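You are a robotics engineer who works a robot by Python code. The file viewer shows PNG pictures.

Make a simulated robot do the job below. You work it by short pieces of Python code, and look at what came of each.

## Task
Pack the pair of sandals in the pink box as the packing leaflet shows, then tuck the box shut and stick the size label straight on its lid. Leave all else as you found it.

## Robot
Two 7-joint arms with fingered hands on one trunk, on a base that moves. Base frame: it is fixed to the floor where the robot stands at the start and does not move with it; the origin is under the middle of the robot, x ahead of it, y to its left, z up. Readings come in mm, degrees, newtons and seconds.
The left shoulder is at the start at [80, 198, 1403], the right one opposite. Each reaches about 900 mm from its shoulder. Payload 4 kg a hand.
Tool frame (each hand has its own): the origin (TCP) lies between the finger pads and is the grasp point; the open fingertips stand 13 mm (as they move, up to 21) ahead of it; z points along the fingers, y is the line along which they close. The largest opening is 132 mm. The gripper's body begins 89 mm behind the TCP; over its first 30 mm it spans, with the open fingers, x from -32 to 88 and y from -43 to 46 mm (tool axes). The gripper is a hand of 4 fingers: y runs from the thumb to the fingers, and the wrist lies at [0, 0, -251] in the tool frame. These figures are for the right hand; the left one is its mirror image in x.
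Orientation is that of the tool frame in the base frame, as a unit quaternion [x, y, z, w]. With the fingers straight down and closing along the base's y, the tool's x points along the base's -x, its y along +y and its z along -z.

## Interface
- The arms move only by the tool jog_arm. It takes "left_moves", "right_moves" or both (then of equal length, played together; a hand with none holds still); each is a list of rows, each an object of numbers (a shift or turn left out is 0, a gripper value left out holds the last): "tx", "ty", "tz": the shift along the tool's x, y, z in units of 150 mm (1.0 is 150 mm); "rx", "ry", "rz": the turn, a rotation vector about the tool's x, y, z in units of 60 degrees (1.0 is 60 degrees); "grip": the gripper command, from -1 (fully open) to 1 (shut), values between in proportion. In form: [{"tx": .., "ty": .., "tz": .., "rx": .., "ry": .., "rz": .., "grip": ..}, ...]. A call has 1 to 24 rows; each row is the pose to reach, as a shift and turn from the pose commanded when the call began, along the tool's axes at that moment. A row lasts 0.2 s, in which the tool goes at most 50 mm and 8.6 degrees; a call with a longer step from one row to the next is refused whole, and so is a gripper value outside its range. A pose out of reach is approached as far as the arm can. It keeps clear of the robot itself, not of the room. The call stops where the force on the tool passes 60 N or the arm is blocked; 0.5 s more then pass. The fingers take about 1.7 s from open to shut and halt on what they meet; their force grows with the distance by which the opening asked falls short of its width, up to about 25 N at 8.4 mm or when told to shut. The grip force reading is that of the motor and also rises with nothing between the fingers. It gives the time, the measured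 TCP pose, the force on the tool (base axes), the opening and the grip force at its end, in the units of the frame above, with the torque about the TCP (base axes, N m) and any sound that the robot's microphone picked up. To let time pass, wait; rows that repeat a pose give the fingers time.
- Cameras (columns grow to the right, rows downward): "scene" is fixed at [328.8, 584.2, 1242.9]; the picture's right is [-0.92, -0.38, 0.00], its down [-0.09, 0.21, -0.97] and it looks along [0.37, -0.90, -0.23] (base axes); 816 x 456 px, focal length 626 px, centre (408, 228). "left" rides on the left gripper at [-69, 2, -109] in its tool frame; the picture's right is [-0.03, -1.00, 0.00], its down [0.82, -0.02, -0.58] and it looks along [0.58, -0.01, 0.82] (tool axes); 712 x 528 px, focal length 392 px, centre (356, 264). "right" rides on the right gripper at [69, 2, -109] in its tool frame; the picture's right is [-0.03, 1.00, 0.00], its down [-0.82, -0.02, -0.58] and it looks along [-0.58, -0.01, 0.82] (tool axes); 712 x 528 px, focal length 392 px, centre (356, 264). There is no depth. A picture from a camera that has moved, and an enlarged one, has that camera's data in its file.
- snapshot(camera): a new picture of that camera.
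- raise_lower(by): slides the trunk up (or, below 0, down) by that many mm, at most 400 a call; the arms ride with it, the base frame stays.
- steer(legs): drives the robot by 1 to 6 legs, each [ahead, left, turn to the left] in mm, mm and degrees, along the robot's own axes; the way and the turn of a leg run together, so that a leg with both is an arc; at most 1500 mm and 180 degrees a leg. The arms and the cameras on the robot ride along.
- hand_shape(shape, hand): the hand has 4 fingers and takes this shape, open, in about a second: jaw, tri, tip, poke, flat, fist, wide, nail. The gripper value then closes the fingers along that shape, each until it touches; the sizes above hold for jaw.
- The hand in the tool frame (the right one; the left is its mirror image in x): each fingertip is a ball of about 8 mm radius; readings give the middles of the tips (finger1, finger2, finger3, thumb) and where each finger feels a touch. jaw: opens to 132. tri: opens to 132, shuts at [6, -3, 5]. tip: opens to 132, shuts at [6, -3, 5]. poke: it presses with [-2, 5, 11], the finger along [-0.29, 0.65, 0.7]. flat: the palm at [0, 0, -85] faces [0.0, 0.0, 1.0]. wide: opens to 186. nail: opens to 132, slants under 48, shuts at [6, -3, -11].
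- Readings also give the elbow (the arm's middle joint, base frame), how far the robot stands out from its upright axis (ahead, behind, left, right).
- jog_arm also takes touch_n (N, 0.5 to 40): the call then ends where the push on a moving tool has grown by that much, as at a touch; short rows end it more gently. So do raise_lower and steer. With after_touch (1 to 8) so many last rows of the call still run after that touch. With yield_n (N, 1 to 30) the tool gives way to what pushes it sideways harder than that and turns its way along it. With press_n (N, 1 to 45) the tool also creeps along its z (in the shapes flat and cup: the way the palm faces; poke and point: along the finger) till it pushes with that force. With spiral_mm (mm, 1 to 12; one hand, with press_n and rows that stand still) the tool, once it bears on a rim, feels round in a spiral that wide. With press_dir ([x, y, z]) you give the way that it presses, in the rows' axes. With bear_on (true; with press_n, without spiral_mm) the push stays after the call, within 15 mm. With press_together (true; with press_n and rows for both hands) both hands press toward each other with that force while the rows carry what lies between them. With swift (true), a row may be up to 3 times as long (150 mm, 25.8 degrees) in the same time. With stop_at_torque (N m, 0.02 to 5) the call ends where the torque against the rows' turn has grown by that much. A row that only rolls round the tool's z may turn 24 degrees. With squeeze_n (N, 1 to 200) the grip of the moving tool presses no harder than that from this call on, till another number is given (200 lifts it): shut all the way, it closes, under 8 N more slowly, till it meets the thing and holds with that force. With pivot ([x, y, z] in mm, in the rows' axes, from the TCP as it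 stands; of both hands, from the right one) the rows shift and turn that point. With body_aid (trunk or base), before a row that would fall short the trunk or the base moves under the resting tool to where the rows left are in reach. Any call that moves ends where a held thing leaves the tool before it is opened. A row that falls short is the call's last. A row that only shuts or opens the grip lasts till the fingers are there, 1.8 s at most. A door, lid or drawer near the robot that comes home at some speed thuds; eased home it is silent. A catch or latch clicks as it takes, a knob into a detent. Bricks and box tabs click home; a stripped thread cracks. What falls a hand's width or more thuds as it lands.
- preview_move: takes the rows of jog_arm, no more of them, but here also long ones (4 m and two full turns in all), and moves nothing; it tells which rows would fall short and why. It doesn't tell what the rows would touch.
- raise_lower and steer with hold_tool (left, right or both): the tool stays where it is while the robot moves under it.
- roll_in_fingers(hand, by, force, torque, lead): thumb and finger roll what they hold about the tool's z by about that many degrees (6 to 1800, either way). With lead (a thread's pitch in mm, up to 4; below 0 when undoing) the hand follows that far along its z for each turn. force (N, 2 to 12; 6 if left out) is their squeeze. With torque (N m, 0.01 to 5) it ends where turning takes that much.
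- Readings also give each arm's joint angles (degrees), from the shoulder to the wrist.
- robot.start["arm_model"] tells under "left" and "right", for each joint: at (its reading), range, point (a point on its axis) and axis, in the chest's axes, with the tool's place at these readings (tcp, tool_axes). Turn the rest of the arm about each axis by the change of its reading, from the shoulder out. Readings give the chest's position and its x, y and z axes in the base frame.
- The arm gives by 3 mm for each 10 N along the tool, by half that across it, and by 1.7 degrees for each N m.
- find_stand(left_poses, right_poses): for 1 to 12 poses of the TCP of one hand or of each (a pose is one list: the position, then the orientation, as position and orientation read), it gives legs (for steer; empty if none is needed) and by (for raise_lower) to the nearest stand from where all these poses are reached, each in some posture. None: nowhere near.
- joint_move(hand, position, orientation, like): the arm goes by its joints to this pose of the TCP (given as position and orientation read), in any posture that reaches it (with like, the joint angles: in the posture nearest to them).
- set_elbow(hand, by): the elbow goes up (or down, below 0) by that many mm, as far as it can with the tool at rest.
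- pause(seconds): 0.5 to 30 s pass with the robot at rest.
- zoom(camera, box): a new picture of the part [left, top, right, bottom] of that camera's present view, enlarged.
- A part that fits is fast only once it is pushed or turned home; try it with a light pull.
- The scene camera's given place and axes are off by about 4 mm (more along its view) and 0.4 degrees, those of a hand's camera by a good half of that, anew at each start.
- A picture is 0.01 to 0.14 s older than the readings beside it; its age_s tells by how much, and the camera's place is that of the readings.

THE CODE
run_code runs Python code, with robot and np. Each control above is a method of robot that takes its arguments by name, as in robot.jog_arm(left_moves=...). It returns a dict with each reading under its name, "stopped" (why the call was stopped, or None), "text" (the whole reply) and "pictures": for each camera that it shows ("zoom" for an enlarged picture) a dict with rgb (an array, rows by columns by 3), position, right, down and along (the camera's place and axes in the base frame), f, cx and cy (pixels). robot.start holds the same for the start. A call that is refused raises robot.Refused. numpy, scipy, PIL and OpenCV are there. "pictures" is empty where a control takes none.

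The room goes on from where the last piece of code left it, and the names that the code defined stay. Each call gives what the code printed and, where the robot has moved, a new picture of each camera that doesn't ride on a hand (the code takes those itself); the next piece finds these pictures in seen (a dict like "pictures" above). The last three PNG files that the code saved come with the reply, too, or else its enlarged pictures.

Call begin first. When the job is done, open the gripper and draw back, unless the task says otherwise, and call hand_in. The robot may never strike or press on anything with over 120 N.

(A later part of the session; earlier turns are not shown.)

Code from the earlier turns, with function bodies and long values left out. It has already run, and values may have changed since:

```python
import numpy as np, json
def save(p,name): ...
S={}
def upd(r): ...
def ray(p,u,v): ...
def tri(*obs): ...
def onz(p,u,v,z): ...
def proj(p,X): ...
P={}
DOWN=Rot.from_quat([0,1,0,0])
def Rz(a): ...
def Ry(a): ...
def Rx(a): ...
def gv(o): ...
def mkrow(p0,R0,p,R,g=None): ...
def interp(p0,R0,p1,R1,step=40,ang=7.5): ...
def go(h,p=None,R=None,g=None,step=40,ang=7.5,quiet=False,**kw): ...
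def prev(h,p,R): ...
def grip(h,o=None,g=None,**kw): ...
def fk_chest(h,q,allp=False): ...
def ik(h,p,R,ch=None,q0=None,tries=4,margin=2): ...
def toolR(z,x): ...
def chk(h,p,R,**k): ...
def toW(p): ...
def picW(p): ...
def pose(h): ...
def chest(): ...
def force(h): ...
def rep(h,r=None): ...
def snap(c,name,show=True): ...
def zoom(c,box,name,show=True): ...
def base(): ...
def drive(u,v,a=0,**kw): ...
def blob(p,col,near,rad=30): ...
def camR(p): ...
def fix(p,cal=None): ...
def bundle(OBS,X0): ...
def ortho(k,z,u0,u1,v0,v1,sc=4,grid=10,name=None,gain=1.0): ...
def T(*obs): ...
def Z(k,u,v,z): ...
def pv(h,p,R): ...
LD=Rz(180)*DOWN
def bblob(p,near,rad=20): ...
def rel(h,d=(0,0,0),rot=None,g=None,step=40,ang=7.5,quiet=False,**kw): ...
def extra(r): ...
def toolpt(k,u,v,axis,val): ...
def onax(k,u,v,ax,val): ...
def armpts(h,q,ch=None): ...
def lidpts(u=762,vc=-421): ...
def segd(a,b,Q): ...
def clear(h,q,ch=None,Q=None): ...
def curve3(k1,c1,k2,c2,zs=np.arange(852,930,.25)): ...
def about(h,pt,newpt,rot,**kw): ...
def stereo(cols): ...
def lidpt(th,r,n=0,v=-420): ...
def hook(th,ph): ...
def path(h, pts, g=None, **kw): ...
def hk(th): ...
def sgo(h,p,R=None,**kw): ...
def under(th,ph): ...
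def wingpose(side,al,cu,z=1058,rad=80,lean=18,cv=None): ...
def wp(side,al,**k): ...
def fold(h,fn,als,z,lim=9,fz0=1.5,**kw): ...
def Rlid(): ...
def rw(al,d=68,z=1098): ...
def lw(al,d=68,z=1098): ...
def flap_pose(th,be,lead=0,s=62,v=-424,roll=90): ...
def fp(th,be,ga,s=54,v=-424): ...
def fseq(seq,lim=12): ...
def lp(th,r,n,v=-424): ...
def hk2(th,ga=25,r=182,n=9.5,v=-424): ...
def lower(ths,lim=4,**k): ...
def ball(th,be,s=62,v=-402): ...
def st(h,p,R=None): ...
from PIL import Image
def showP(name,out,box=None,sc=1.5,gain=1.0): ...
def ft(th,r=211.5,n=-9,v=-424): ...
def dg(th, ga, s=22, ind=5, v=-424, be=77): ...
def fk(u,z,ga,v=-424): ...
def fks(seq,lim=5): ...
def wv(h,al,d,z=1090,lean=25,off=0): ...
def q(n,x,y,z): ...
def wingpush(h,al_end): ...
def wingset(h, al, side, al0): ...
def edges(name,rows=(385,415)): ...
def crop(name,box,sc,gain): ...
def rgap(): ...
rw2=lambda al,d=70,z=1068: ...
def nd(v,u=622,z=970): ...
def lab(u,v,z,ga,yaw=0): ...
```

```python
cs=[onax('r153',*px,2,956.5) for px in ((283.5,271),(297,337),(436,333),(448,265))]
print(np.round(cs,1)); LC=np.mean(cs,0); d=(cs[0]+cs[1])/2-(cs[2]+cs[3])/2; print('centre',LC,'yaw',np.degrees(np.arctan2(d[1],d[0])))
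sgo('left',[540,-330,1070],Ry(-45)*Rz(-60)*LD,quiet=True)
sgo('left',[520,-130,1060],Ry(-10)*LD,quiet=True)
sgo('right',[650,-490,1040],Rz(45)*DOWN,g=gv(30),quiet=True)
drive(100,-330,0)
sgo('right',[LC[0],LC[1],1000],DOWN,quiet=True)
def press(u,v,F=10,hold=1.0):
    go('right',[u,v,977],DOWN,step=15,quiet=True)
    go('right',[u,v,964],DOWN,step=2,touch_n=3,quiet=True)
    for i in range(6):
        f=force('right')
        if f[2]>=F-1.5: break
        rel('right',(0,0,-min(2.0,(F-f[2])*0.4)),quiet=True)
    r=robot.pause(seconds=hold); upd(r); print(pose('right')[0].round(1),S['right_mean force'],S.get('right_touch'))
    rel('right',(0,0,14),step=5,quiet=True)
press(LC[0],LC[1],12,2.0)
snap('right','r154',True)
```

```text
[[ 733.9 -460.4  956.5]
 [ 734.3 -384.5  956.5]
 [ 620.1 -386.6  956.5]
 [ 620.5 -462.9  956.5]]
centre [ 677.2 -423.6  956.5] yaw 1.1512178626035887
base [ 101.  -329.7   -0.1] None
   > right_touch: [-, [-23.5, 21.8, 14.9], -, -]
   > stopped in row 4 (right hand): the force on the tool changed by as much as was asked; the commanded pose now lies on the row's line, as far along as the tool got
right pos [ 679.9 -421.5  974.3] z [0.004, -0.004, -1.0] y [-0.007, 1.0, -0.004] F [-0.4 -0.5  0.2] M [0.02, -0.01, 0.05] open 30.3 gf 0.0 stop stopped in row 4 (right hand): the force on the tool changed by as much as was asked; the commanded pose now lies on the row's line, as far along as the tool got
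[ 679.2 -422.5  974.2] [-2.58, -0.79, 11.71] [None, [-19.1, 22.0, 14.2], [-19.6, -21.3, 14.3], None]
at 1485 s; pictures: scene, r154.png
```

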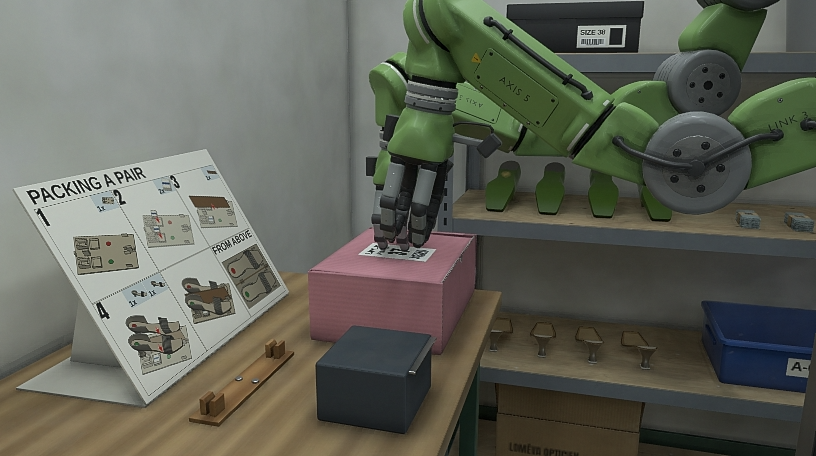

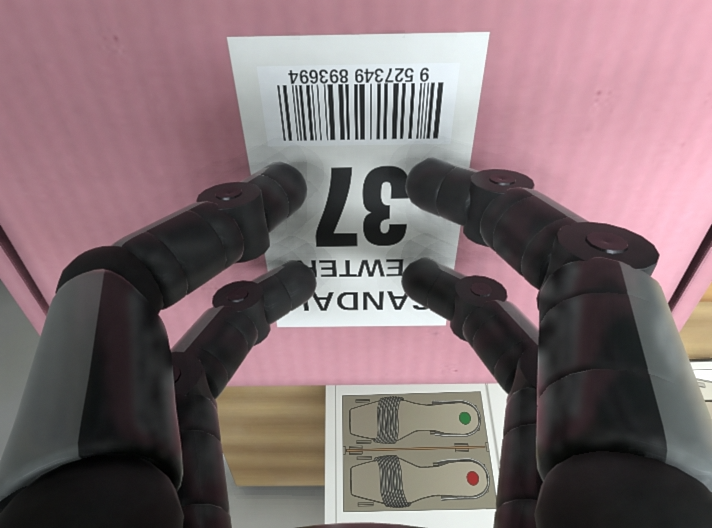

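```python
def press(u,v,F=10,hold=0.8):
    go('right',[u,v,980],DOWN,step=15,quiet=True)
    go('right',[u,v,966],DOWN,step=2,touch_n=3,quiet=True)
    for i in range(6):
        f=force('right')
        if f[2]>=F-1.5: break
        rel('right',(0,0,-min(2.0,(F-f[2])*0.4)),quiet=True)
    r=robot.pause(seconds=hold); upd(r); print('  pressed',pose('right')[0].round(1),S['right_mean force'],[t is not None for t in S.get('right_touch')])
    rel('right',(0,0,12),step=5,quiet=True)
import io,contextlib
def qpress(*a,**k):
    b=io.StringIO()
    with contextlib.redirect_stdout(b): press(*a,**k)
    print([l for l in b.getvalue().split('\n') if 'pressed' in l])
grip('right',42)
for u in (706,660,640,613): qpress(u,LC[1]+(u-LC[0])*0.02,11)
grip('right',g=1)
for u in (703,660,616): qpress(u,LC[1]+(u-LC[0])*0.02,12)
rel('right',(-10,0,30),quiet=True); grip('right',g=-1)
go('right',[660,-425,1040],DOWN,quiet=True)
snap('right','r155',True); zoom('scene',[295,205,490,355],'sz81',True)
```

```text
right pos [ 678.9 -422.7  981.7] z [0.006, -0.004, -1.0] y [-0.007, 1.0, -0.004] F [0.2 0.8 0.1] M [0.0, 0.0, 0.02] open 41.8 gf 0.1 stop None
['  pressed [ 706.2 -424.3  973.7] [-0.63, -0.3, 9.04] [False, True, True, False]']
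['  pressed [ 660.5 -424.6  972.9] [-0.46, 0.15, 8.75] [False, True, True, False]']
['  pressed [ 639.3 -425.   972.5] [-3.17, -1.28, 11.44] [False, True, True, False]']
['  pressed [ 613.9 -424.2  971.1] [-2.73, -1.57, 11.56] [False, True, True, False]']
right pos [ 614.  -424.9  977.8] z [-0.002, 0.002, -1.0] y [-0.001, 1.0, 0.002] F [-0.1  0.   0.3] M [-0.01, -0.03, 0.03] open 0.0 gf 25.0 stop None
['  pressed [ 703.5 -421.9  973.1] [-1.46, -0.94, 12.88] [False, True, True, False]']
['  pressed [ 659.9 -423.7  972.2] [-3.16, 0.28, 11.22] [False, True, True, False]']
['  pressed [ 617.3 -423.7  971.9] [-1.35, -1.65, 13.16] [False, True, True, False]']
right pos [ 605.7 -423.8 1007.4] z [-0.002, 0.002, -1.0] y [-0.001, 1.0, 0.002] F [ 0.7  0.3 -0.4] M [0.0, 0.0, -0.01] open 131.1 gf 0.1 stop None
at 1536 s; pictures: scene, r155.png, sz81.png
```

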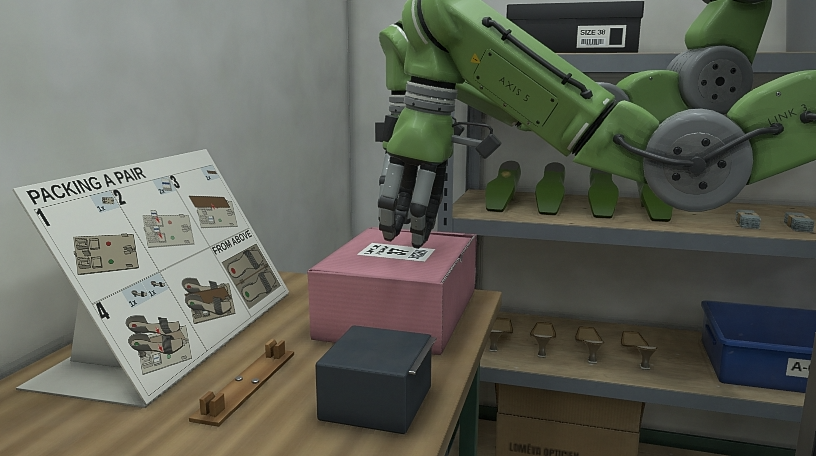

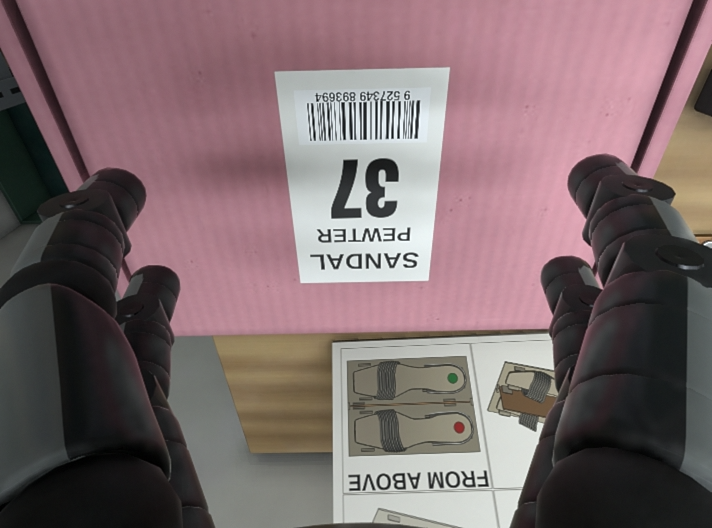

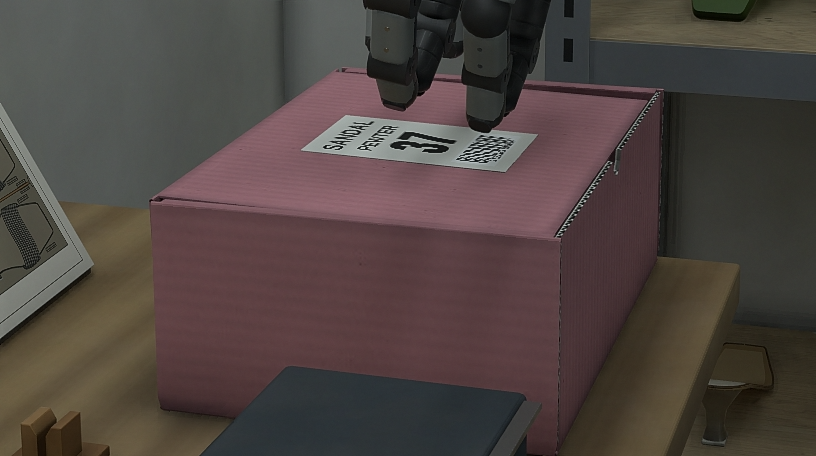

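```python
sgo('right',[706,-423,995],DOWN,g=gv(30),quiet=True)
zoom('scene',[340,225,460,275],'szA',False)
go('right',[706,-423,980],DOWN,step=10,quiet=True); go('right',[706,-423,966],DOWN,step=2,touch_n=3,quiet=True)
rel('right',(-8,0,0),step=2,press_n=8); print(S.get('stopped'))
rel('right',(0,0,25),step=6,quiet=True)
zoom('scene',[340,225,460,275],'szB',False)
a=Image.fromarray(np.array(P['szA']['rgb'])); b=Image.fromarray(np.array(P['szB']['rgb'])); o=Image.new('RGB',(816,912)); o.paste(a,(0,0)); o.paste(b,(0,456)); o.save('v1.png')
```

```text
> right_touch: [-, -, [-23.1, -22.6, 15.0], -]
   > stopped in row 5 (right hand): the force on the tool changed by as much as was asked; the commanded pose now lies on the row's line, as far along as the tool got
right pos [ 706.9 -421.9  975.4] z [-0.002, 0.0, -1.0] y [0.001, 1.0, 0.0] F [-1.4  0.2  0.4] M [-0.02, -0.03, 0.03] open 29.3 gf 0.0 stop stopped in row 5 (right hand): the force on the tool changed by as much as was asked; the commanded pose now lies on the row's line, as far along as the tool got
   > right_touch: [-, [-21.0, 20.6, 13.5], [-21.2, -20.5, 14.2], -]
right pos [ 700.5 -423.7  972.8] z [0.01, 0.001, -1.0] y [0.001, 1.0, 0.001] F [ 3.6 -1.   7.8] M [0.02, -0.21, -0.03] open 29.3 gf 0.0 stop None
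None
at 1543 s; pictures: scene, v1.png
```

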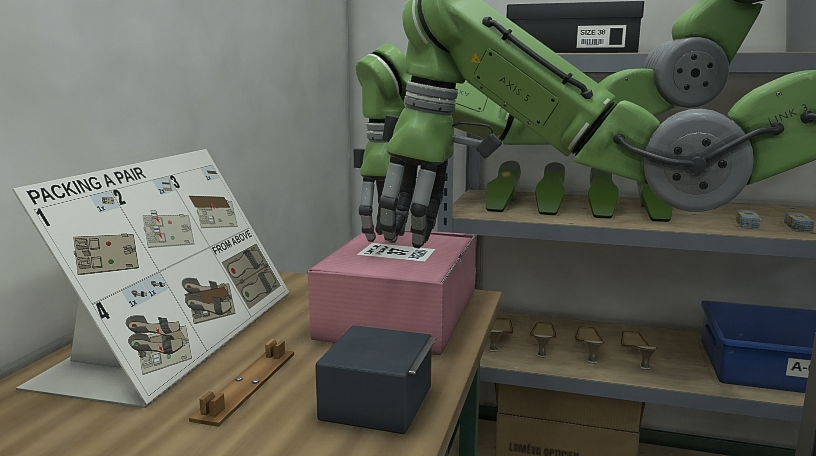

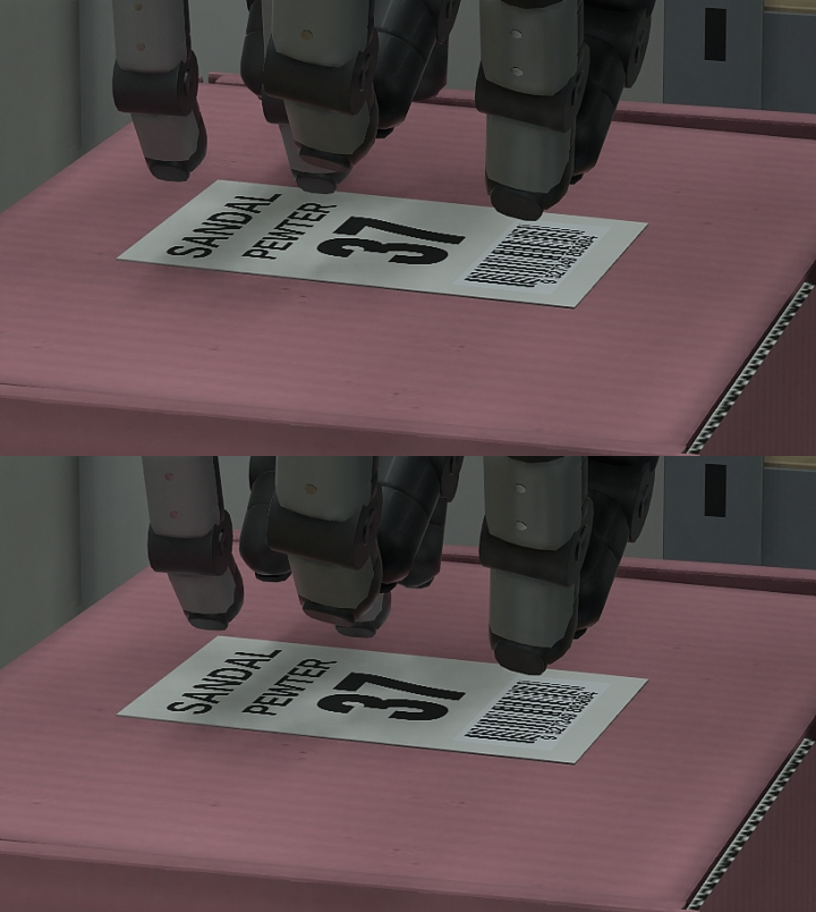

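```python
def stroke(op):
    b=io.StringIO()
    with contextlib.redirect_stdout(b):
        go('right',[708,-423,992],DOWN,quiet=True)
        grip('right',op) if op>0 else grip('right',g=1)
        go('right',[708,-423,980],DOWN,step=10,quiet=True); go('right',[708,-423,966],DOWN,step=2,touch_n=3,quiet=True)
        rel('right',(-1,0,0),step=0.25,press_n=9,quiet=True)
        rel('right',(-97,-1.9,0),step=4.2,press_n=9,quiet=True)
    print(op,pose('right')[0].round(1),force('right').round(1),S.get('stopped'))
    rel('right',(0,0,20),step=6,quiet=True)
for op in (44,16,0): stroke(op)
go('right',[640,-428,1050],Ry(8)*DOWN,g=-1,quiet=True)
r=robot.pause(seconds=1.5); upd(r)
snap('right','r156',True); zoom('scene',[295,205,490,355],'sz82',True)
```

```text
44 [ 611.8 -425.1  972.8] [ 1.5 -0.2  7.4] None
16 [ 610.8 -425.8  972.1] [ 2.2 -0.6  7.5] None
0 [ 609.6 -421.9  970.3] [ 2.  -0.8  6.2] None
at 1585 s; pictures: scene, r156.png, sz82.png
```

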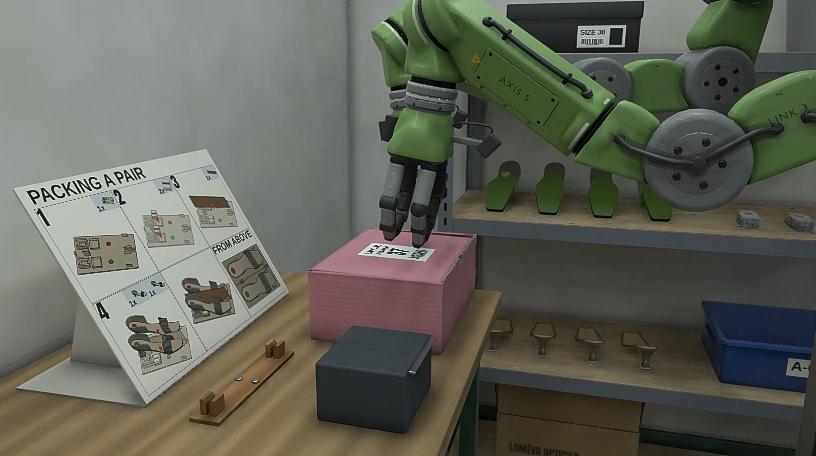

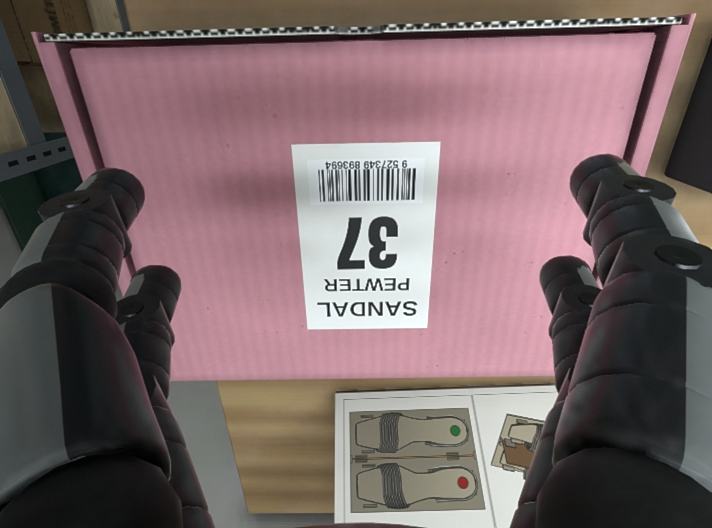

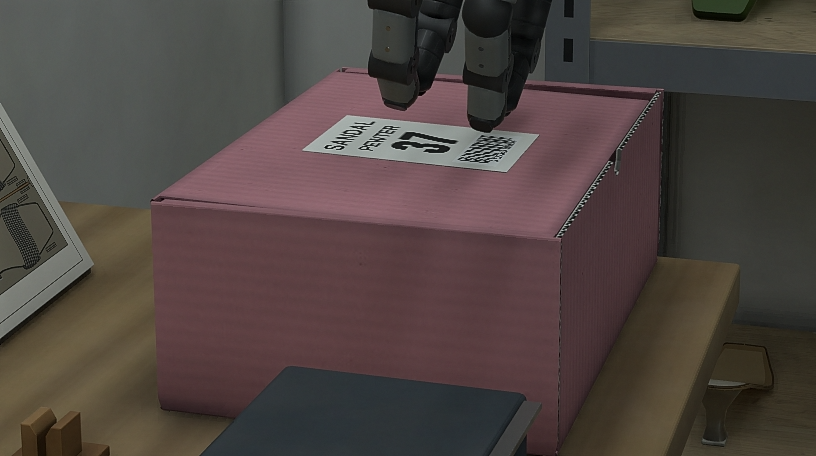

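```python
rep('left'); rep('right'); print(base(), chest())
snap('scene','s_now',True)
```

```text
left pos [ 593.9 -178.  1058.7] z [0.171, -0.004, -0.985] y [-0.001, -1.0, 0.004] F [ 1.   0.5 -0.2] M [0.0, 0.03, 0.02] open 8.3 gf 0.1 stop None
right pos [ 637.8 -425.9 1048.9] z [-0.142, -0.004, -0.99] y [-0.004, 1.0, -0.003] F [-0.9  0.5 -0.2] M [0.01, 0.01, 0.02] open 131.6 gf 0.1 stop None
[ 100.5 -329.6    0. ] (array([ 103.8, -328.9, 1403.8]), array([[ 1.,  0.,  0.],
       [-0.,  1.,  0.],
       [-0., -0.,  1.]]))
at 1585 s; pictures: s_now.png
```

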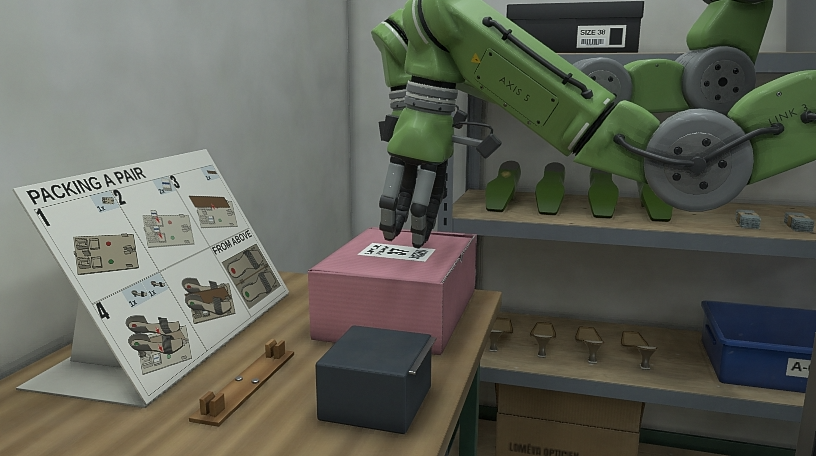

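```python
grip('left',g=-1)
rep('left')
snap('right','r_fin',True)
zoom('scene',[290,205,500,365],'z_fin',True)
```

```text
left pos [ 593.9 -178.  1058.7] z [0.171, -0.004, -0.985] y [-0.001, -1.0, 0.004] F [-0.8 -1.1  0.2] M [0.02, -0.01, -0.01] open 131.9 gf 0.0 stop None
left pos [ 593.9 -178.  1058.7] z [0.171, -0.004, -0.985] y [-0.001, -1.0, 0.004] F [-0.8 -1.1  0.2] M [0.02, -0.01, -0.01] open 131.9 gf 0.0 stop None
at 1587 s; pictures: scene, r_fin.png, z_fin.png
```

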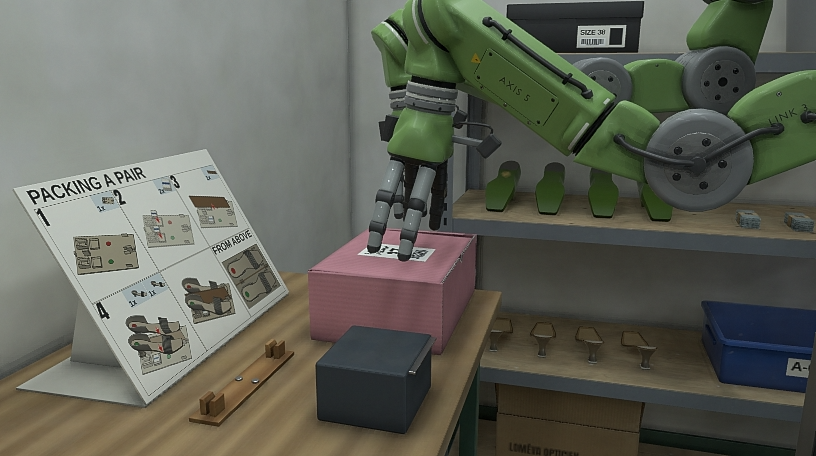

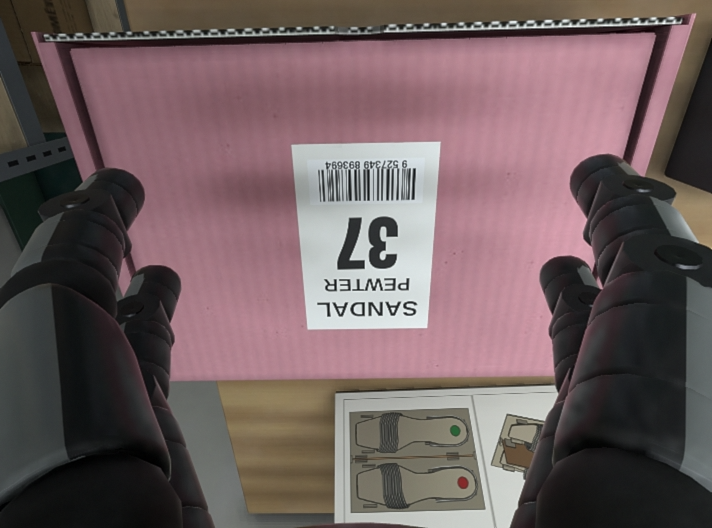

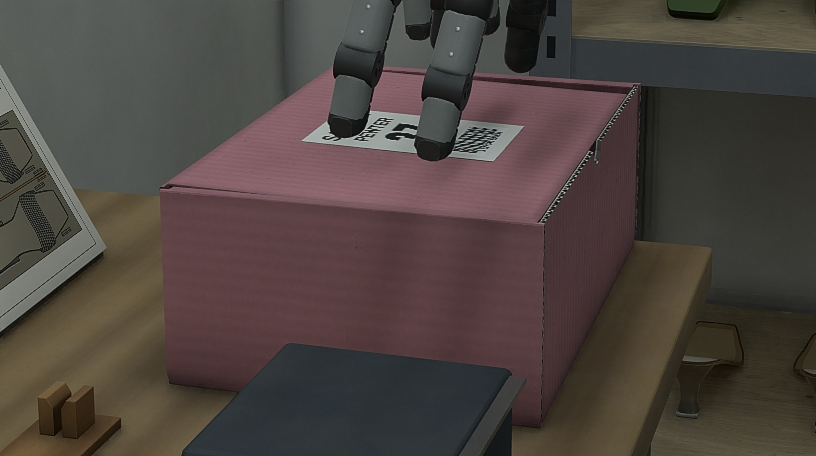

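```python
r=robot.raise_lower(by=50); upd(r); print(r['stopped'])
rep('left'); rep('right'); print(chest()[0])
drive(-20,-330,0)
rep('left'); rep('right'); print(base())
r=robot.pause(seconds=5); upd(r)
zoom('scene',[290,205,500,365],'z_fin2',True)
snap('right','r_fin2',True)
```

```text
None
left pos [ 594.6 -179.1 1086.8] z [0.171, -0.004, -0.985] y [-0.001, -1.0, 0.004] F [-0.2  0.5  0.2] M [-0.01, -0.02, 0.0] open 131.9 gf 0.0 stop None
right pos [ 639.1 -426.4 1074.9] z [-0.142, -0.004, -0.99] y [-0.004, 1.0, -0.003] F [ 0.3 -0.7 -0.1] M [0.01, 0.02, 0.01] open 131.6 gf 0.1 stop None
[ 103.8 -328.7 1430.5]
base [ -20.5 -327.7    0.1] None
left pos [ 471.7 -178.1 1087.6] z [0.171, -0.004, -0.985] y [-0.001, -1.0, 0.004] F [-0.1  0.4 -0.1] M [-0.01, 0.02, -0.01] open 131.9 gf 0.1 stop None
right pos [ 517.4 -425.7 1076.6] z [-0.138, -0.004, -0.99] y [-0.004, 1.0, -0.004] F [ 0.   0.4 -0.3] M [0.01, 0.04, -0.02] open 131.6 gf 0.1 stop None
[ -20.5 -327.7    0.1]
at 1595 s; pictures: scene, z_fin2.png, r_fin2.png
```

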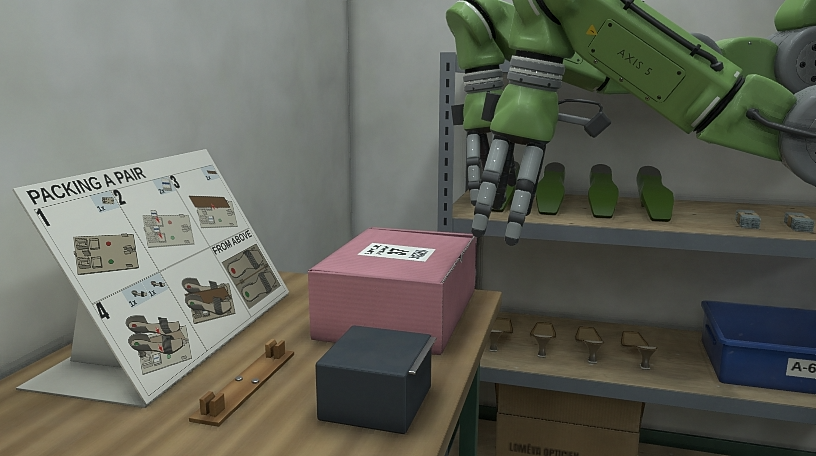

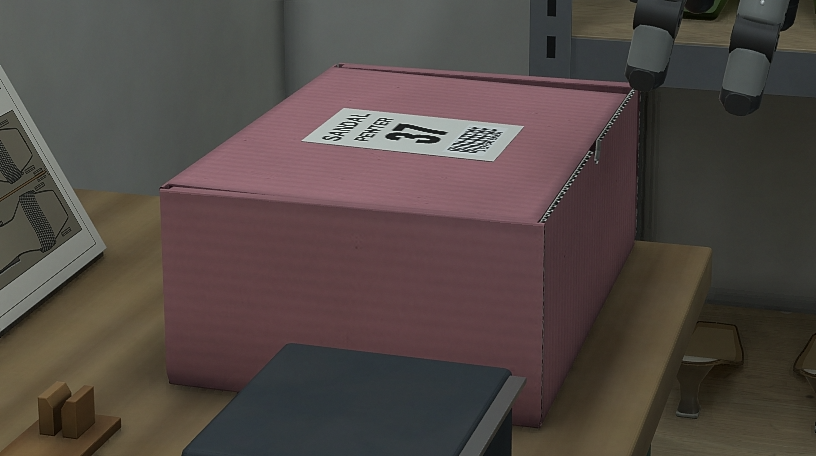

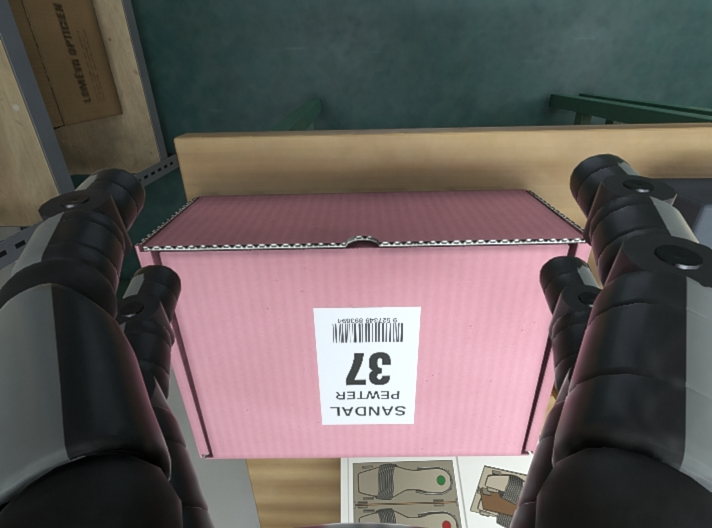

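Request:
hand_in()

```text
Handed in.
```

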